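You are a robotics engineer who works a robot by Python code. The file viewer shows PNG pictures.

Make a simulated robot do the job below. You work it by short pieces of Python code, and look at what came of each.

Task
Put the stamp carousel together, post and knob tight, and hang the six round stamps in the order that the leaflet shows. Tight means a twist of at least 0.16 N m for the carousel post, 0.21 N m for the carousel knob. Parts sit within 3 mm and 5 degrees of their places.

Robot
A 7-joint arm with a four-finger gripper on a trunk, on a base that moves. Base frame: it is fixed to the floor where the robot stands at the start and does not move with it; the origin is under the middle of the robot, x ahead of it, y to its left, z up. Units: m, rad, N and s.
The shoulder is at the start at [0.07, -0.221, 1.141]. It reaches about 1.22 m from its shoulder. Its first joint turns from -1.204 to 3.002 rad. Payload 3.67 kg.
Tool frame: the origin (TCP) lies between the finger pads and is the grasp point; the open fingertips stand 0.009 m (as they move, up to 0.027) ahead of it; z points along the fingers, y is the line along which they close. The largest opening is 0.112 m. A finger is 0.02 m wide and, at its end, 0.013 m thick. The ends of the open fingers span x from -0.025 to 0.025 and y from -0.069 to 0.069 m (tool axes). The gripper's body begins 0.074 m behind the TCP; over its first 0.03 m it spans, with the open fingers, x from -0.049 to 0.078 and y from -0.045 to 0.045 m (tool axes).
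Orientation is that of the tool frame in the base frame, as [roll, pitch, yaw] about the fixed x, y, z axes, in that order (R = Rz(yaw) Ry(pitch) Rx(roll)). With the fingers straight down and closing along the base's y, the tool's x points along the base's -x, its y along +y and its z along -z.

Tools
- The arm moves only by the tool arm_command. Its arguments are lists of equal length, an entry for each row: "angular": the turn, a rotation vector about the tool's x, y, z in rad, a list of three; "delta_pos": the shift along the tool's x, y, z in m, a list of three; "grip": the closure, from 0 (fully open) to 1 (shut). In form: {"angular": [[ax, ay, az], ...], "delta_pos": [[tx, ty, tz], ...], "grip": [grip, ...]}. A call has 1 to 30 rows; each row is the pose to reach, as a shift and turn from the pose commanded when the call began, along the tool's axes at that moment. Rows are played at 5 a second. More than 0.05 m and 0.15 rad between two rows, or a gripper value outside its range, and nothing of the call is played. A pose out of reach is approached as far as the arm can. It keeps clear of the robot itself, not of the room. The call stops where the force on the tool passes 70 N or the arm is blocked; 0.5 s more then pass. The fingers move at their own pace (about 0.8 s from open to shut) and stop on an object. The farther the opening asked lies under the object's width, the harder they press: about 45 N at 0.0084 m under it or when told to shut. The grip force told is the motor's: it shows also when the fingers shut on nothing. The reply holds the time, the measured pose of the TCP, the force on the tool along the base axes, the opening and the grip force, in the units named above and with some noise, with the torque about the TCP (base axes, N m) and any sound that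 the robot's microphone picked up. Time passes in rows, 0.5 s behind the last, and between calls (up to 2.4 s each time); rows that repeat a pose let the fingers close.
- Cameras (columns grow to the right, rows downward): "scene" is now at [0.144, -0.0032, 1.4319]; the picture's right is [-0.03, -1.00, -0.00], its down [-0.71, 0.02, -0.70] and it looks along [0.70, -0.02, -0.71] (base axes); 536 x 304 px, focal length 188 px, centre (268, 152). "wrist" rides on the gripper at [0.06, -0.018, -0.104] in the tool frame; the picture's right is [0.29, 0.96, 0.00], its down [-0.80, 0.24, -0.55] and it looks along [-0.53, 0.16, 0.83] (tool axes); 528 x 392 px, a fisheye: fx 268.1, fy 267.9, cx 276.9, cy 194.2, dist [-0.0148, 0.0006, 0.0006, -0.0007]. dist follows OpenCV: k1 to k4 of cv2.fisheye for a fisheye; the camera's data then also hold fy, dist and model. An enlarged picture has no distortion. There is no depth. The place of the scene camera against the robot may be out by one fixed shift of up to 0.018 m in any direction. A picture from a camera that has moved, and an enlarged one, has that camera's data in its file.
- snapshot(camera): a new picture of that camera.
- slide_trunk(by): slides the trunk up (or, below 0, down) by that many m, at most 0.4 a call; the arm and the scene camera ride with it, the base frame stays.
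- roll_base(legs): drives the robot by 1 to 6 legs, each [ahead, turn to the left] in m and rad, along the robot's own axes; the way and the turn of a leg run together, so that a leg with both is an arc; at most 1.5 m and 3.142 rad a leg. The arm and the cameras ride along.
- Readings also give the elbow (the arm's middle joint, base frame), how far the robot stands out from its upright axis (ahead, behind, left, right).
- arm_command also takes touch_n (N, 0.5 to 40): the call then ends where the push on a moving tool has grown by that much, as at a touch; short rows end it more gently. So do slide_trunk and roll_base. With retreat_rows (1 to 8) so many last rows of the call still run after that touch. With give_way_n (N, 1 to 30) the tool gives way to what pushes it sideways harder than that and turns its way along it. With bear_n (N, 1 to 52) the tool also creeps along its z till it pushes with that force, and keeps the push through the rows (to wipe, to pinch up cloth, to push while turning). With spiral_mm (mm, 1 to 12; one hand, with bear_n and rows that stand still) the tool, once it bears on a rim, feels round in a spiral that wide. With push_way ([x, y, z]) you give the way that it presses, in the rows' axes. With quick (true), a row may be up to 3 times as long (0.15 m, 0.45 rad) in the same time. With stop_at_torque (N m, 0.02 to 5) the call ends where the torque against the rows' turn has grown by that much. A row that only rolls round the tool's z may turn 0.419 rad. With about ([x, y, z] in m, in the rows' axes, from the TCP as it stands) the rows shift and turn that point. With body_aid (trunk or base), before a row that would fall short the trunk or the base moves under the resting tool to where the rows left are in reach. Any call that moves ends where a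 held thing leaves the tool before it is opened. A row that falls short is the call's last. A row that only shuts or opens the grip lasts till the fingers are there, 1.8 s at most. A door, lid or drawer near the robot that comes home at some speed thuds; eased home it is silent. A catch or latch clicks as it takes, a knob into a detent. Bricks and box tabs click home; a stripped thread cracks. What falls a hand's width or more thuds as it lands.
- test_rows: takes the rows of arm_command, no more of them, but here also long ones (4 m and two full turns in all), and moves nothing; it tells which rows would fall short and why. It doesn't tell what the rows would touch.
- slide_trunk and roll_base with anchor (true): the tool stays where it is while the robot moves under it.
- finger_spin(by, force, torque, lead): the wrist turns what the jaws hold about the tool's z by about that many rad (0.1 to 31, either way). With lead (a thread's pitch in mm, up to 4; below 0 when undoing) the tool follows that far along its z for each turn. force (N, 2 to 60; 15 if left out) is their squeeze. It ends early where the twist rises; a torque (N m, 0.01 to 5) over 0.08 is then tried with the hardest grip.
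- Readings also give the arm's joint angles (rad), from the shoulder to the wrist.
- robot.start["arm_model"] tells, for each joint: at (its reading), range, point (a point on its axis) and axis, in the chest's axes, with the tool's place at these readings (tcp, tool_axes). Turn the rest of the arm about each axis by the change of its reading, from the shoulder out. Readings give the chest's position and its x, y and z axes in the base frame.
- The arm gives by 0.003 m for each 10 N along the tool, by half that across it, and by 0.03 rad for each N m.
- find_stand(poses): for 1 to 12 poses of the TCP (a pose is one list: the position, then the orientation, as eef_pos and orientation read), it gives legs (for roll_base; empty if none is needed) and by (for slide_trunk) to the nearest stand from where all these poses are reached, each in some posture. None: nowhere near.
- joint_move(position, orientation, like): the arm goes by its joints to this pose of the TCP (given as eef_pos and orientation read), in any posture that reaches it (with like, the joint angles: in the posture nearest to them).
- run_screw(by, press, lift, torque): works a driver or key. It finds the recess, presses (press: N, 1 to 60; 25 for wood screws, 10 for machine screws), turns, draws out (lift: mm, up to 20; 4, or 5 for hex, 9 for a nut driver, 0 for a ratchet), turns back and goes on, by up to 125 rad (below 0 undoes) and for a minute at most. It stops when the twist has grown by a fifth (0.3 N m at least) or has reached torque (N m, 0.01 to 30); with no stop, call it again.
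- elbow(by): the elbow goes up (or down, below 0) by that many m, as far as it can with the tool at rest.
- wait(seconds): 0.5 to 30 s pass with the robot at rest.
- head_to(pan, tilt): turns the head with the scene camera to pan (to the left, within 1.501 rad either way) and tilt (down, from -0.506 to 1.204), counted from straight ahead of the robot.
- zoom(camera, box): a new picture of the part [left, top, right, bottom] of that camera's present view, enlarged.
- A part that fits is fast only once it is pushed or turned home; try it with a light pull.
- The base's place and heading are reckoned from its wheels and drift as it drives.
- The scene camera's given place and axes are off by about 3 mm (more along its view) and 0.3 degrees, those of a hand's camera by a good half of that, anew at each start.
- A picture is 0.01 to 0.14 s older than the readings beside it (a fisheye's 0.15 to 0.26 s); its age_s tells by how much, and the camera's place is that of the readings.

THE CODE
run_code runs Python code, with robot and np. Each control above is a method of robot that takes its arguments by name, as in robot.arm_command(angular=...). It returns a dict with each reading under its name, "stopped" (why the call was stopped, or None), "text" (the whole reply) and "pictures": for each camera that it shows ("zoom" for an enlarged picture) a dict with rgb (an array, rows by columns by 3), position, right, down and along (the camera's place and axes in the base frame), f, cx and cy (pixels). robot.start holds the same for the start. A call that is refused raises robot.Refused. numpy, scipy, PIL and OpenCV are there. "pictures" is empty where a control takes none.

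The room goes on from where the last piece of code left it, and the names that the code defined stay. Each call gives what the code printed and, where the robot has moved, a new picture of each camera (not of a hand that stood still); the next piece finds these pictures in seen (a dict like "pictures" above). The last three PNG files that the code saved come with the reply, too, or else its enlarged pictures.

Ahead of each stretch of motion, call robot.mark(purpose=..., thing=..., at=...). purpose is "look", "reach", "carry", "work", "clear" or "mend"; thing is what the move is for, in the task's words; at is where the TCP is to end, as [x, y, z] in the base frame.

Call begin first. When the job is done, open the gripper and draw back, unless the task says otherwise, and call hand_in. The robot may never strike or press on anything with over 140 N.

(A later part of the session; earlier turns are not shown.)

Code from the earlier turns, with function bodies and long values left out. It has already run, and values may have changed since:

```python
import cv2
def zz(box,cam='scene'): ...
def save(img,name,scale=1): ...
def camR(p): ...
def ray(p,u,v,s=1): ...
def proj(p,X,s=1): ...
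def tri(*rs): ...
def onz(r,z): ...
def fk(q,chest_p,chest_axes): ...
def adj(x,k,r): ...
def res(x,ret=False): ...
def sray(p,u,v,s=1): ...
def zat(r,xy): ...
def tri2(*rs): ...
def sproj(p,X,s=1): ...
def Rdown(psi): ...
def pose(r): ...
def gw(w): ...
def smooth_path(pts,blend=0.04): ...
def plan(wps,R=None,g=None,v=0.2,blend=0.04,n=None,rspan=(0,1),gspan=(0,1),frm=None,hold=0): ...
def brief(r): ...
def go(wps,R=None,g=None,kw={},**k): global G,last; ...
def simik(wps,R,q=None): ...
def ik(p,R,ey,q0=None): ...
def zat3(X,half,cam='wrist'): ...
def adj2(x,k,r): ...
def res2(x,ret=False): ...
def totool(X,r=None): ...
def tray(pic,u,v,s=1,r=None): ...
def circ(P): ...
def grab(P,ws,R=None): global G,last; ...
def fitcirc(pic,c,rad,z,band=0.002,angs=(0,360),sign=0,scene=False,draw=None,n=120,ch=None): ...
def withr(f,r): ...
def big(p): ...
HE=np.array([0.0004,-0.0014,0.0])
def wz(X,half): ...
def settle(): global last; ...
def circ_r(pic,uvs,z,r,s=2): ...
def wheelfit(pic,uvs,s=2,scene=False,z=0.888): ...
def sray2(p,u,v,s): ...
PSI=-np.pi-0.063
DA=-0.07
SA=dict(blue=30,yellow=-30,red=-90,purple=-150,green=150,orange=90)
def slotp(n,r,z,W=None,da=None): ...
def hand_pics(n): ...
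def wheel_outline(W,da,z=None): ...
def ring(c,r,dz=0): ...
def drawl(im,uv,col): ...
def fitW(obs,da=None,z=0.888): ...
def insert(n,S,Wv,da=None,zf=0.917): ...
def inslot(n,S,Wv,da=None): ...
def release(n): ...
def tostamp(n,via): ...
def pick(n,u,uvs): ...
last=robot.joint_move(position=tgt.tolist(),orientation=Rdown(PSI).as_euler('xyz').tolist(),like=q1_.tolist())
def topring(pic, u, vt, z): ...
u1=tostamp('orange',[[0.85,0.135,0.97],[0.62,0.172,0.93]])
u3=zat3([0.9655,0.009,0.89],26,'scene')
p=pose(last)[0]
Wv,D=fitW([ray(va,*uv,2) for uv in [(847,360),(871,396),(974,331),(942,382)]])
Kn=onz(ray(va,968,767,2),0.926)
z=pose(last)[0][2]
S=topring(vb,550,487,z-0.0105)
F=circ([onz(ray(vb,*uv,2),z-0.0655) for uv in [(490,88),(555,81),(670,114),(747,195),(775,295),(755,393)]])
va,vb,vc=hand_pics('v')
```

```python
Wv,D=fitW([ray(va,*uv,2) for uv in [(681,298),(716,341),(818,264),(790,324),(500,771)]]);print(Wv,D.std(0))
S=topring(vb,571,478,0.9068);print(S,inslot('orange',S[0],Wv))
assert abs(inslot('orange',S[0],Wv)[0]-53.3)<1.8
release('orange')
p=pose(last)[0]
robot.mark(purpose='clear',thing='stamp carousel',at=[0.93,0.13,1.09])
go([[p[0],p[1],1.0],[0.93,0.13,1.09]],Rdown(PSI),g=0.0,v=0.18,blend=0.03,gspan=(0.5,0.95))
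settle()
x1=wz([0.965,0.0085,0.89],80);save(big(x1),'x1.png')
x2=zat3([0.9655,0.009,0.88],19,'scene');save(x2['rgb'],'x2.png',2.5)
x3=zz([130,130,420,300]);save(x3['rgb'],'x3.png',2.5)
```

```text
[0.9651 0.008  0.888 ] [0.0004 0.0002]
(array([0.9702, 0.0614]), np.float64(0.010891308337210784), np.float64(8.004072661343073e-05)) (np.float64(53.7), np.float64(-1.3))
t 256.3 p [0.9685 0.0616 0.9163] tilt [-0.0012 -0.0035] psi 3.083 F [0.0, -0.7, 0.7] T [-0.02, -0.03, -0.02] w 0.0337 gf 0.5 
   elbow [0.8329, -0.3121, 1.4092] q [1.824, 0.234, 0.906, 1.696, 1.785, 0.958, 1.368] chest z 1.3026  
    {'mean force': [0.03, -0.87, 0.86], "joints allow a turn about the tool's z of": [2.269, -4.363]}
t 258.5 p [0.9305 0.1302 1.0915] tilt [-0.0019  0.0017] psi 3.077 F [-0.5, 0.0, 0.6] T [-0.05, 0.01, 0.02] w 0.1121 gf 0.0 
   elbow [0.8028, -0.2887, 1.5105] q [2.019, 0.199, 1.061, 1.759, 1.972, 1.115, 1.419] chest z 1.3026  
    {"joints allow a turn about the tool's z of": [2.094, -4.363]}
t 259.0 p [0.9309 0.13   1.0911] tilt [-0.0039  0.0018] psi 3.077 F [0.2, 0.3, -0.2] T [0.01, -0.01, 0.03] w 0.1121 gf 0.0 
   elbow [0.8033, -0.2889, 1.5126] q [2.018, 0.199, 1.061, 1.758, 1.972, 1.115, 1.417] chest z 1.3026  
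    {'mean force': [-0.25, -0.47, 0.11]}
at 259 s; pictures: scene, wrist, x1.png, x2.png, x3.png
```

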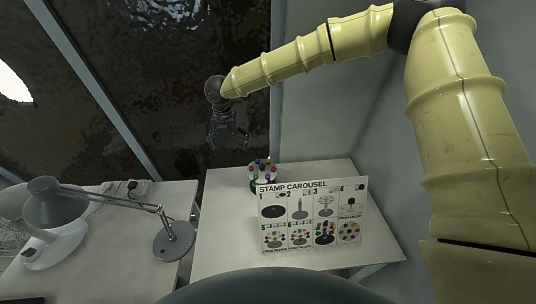

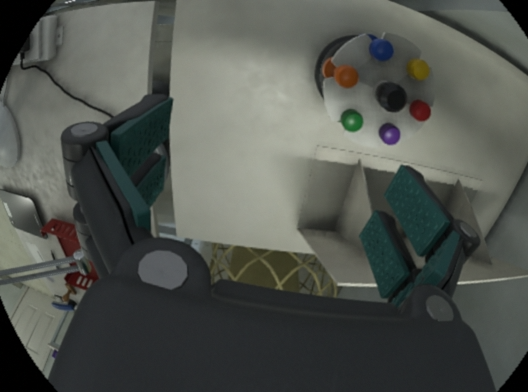

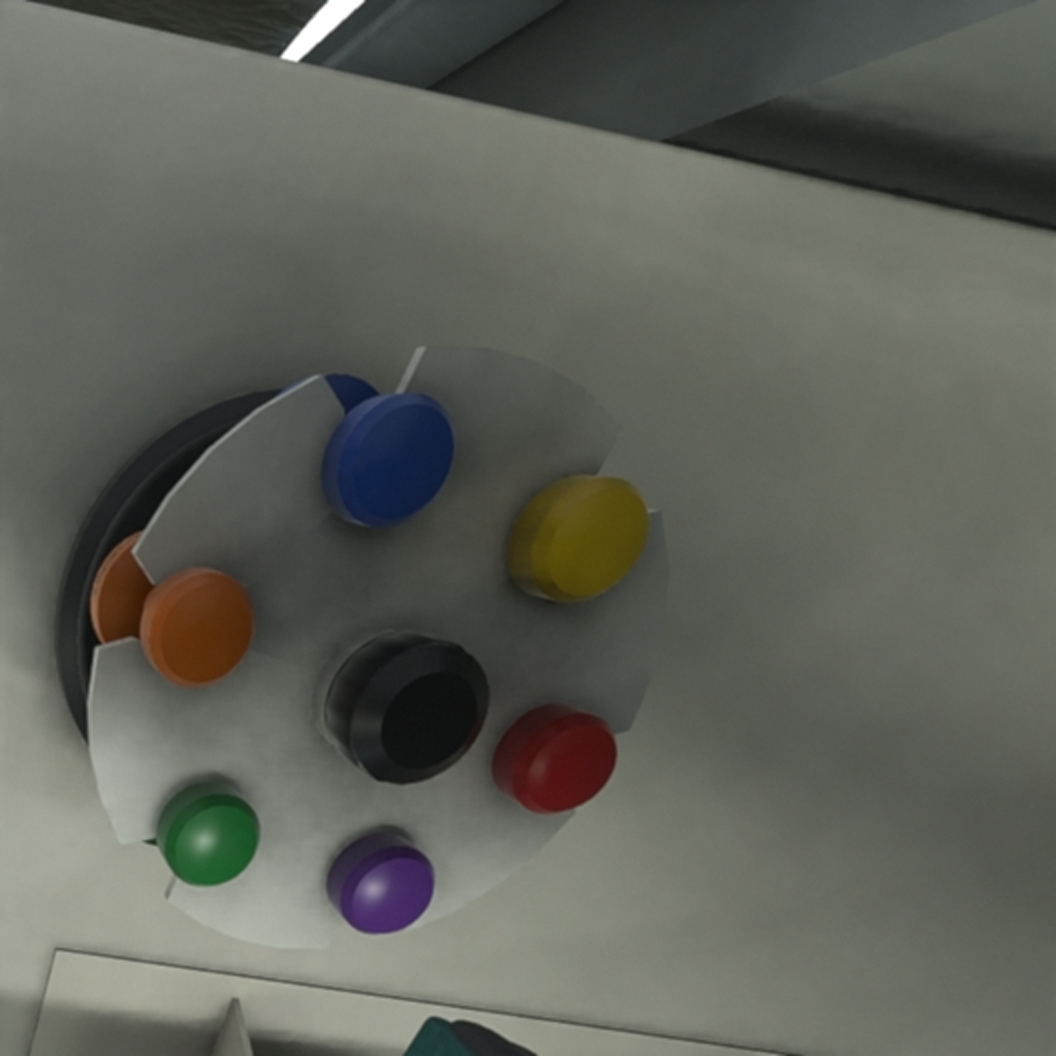

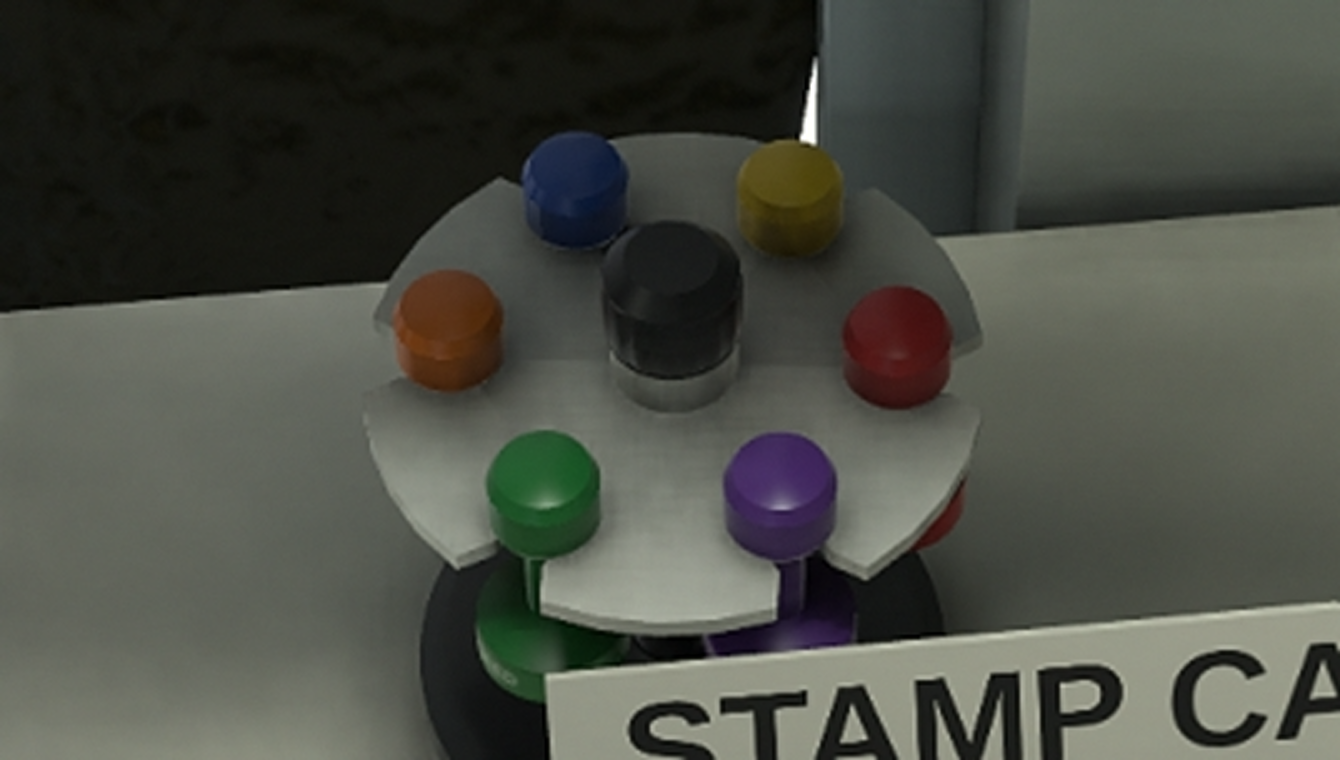

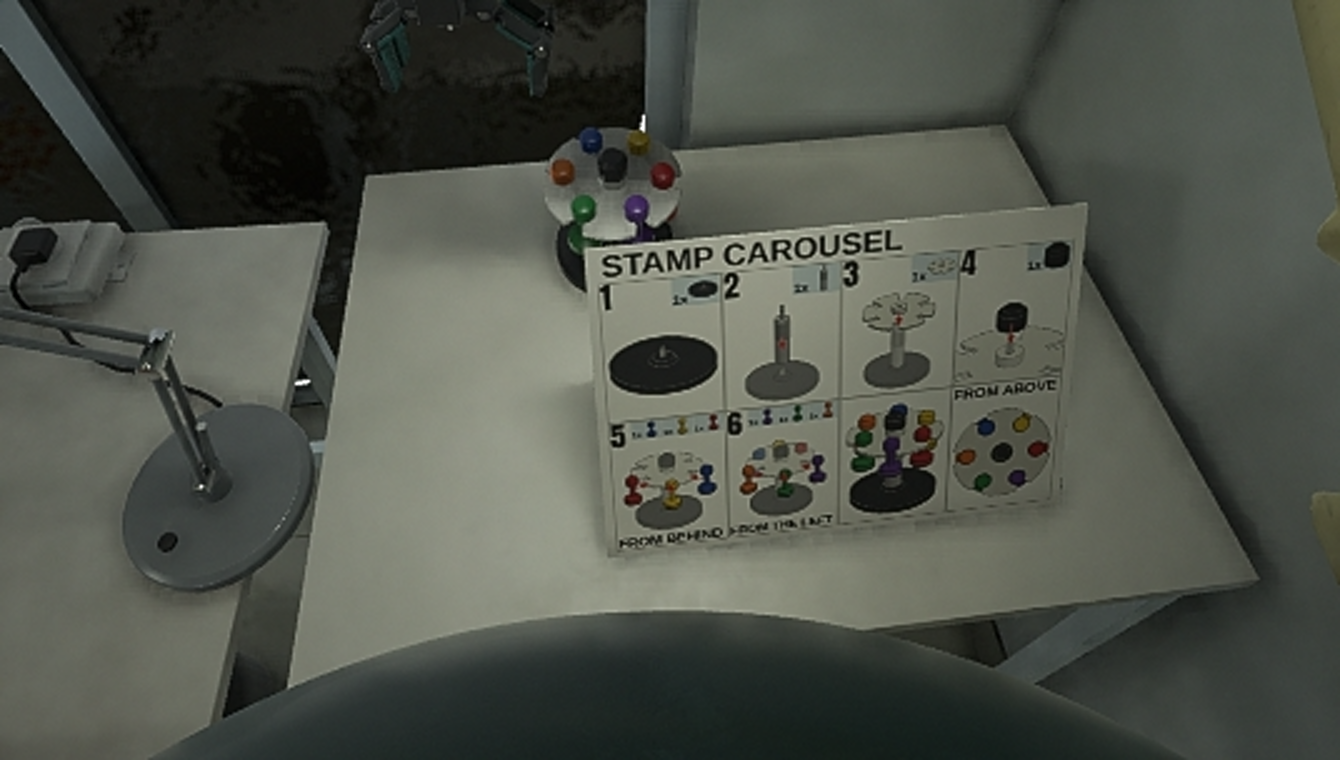

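```python
Wv,D=fitW([ray(x1,*uv,2) for uv in [(324,377),(426,348),(135,552),(97,649),(133,640),(122,842),(169,898),(662,512),(629,730)]]);print(Wv,D.std(0))
Ws=np.array([0.9669,0.0121,0.888])
for n,a,b in [('blue',(396,459),(575,166)),('yellow',(596,536),(790,175)),('red',(569,766),(898,322)),('purple',(387,891),(780,471)),('green',(210,843),(543,469)),('orange',(203,632),(448,305))]:
    print(n,inslot(n,onz(ray(x1,*a,2),0.907),Wv),inslot(n,onz(sray(x2,*b,2.5),0.907),Ws))
print('knob',onz(ray(x1,429,719,2),0.926)-Wv)
print('leaflet corner',onz(sray(x2,546,676,2.5),1.0266))
```

```text
[0.9642 0.0092 0.888 ] [0.0008 0.0005]
blue (np.float64(54.5), np.float64(1.9)) (np.float64(52.5), np.float64(0.3))
yellow (np.float64(52.1), np.float64(2.6)) (np.float64(51.6), np.float64(-0.2))
red (np.float64(50.4), np.float64(0.0)) (np.float64(53.1), np.float64(-0.7))
purple (np.float64(49.3), np.float64(-1.5)) (np.float64(53.0), np.float64(0.7))
green (np.float64(54.3), np.float64(-2.9)) (np.float64(54.1), np.float64(0.5))
orange (np.float64(54.7), np.float64(-1.3)) (np.float64(53.0), np.float64(-0.1))
knob [0.0009 0.0005 0.038 ]
leaflet corner [0.7838 0.0343 1.0266]
at 259 s; pictures: none, as the robot has not moved
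```

```python
x4=zz([320,25,440,150],'wrist');x4=dict(x4);x4['position']=x4['position']+pose(last)[1].apply(HE)
im=np.clip(cv2.resize(x4['rgb'],None,fx=3,fy=3,interpolation=cv2.INTER_CUBIC)*1.4,0,255).astype(np.uint8)
drawl(im,proj(x4,wheel_outline(Wv,DA),3),(255,0,0))
for n in SA: drawl(im,proj(x4,ring(slotp(n,0.0533,0.907,Wv),.011),3),(255,255,255))
save(im,'x4.png')
im=np.clip(cv2.resize(x2['rgb'],None,fx=3,fy=3,interpolation=cv2.INTER_CUBIC)*1.3,0,255).astype(np.uint8)
drawl(im,sproj(x2,wheel_outline(Ws,DA),3),(255,0,0))
for n in SA: drawl(im,sproj(x2,ring(slotp(n,0.0533,0.907,Ws),.011),3),(255,255,255))
save(im,'x2.png')
```

```text
at 259 s; pictures: x4.png, x2.png
```

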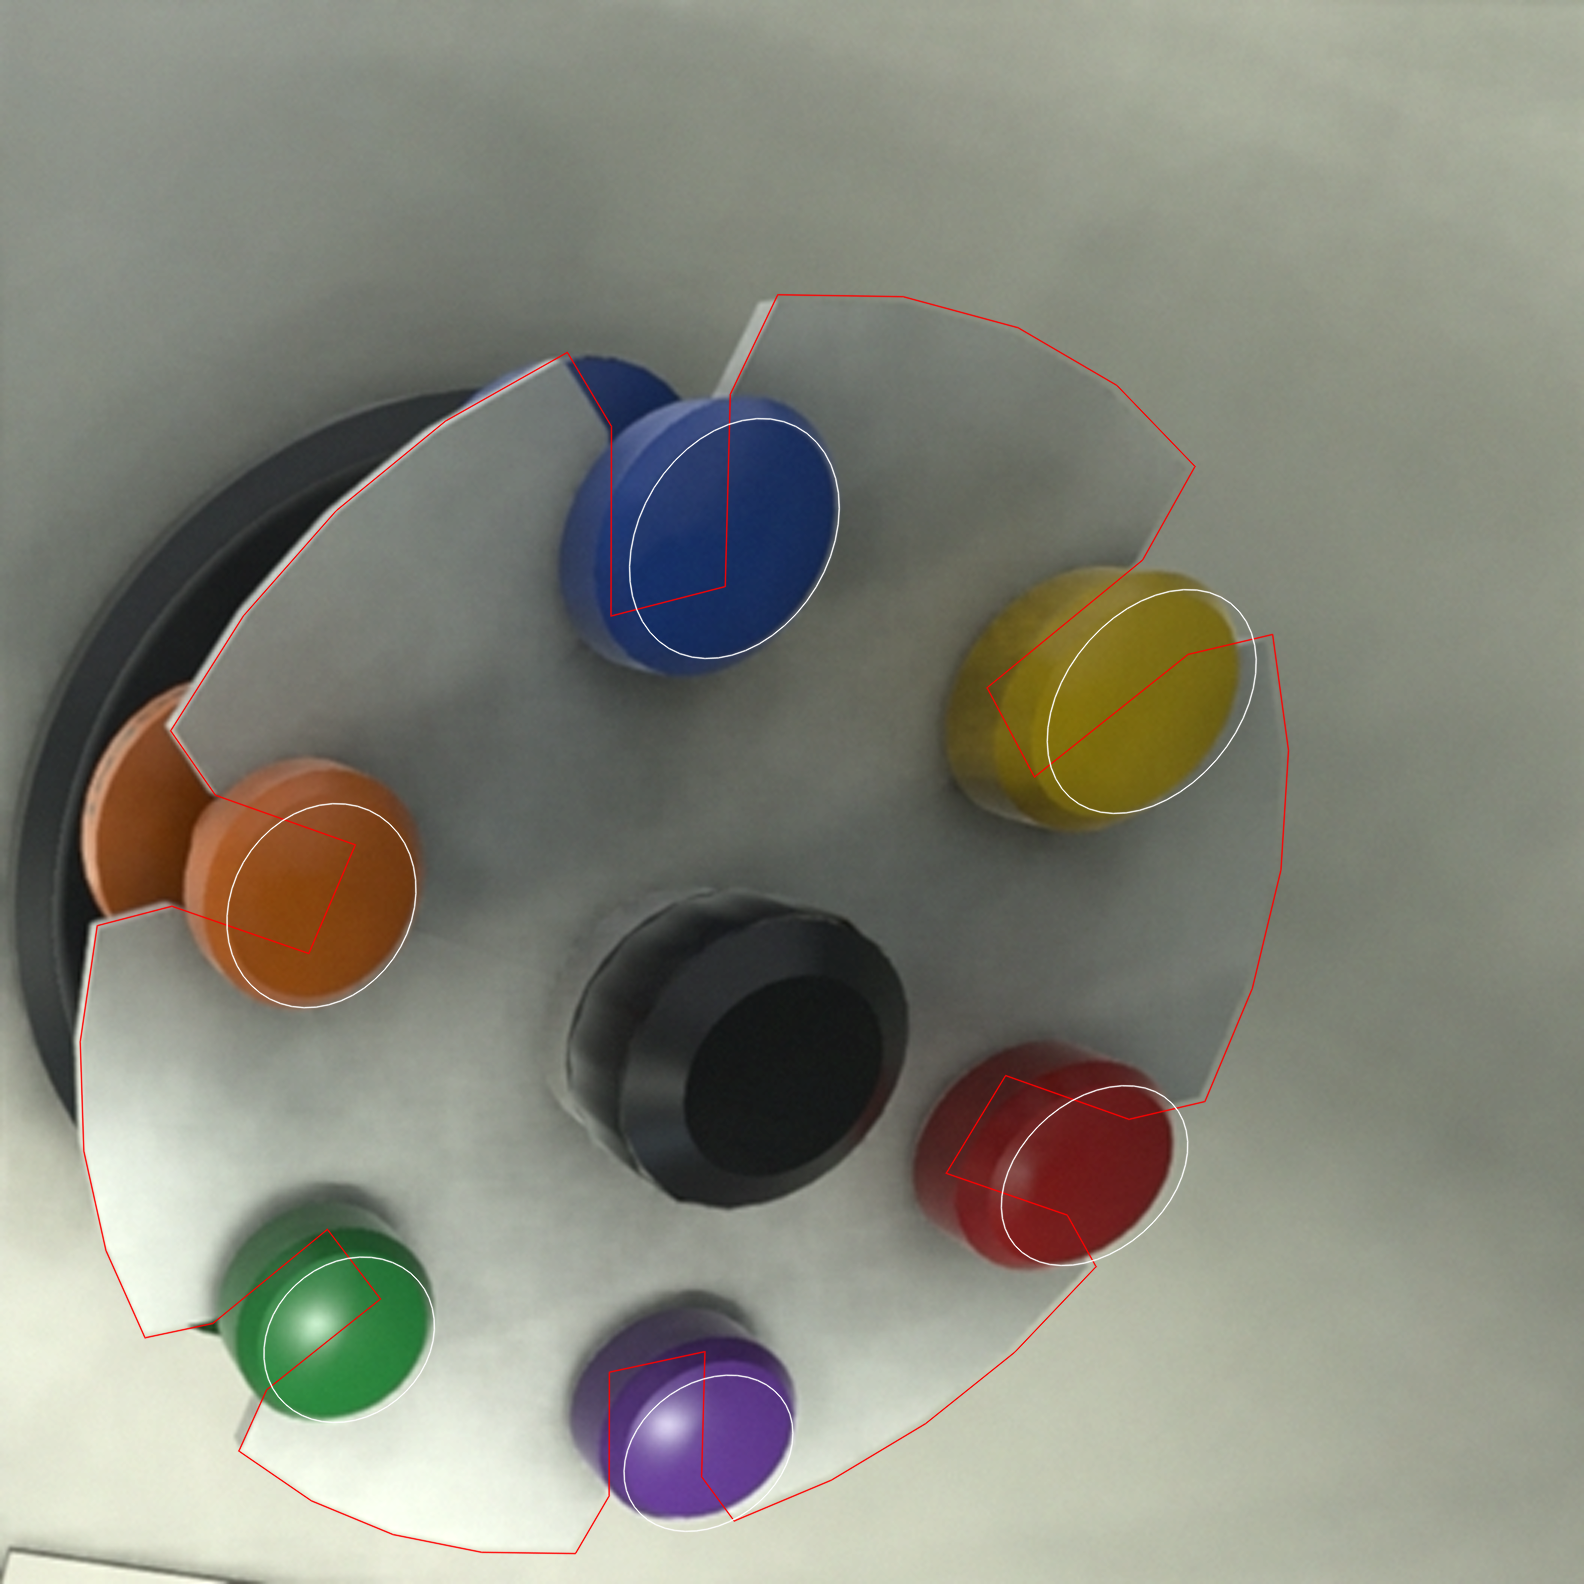

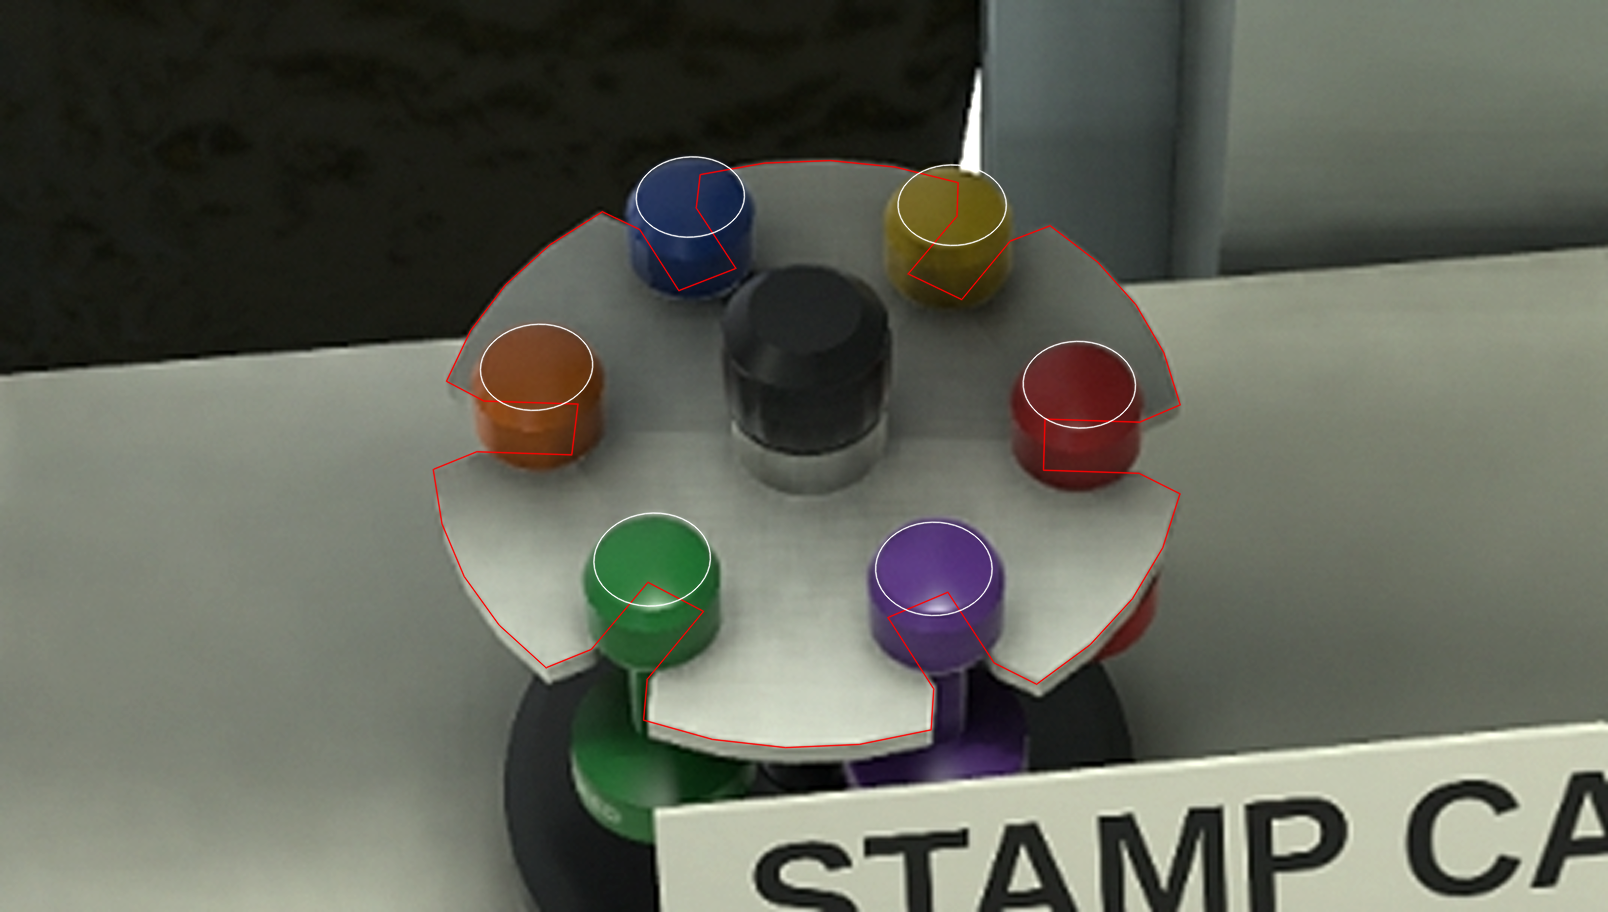

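Request:
hand_in()

```text
Handed in.
```

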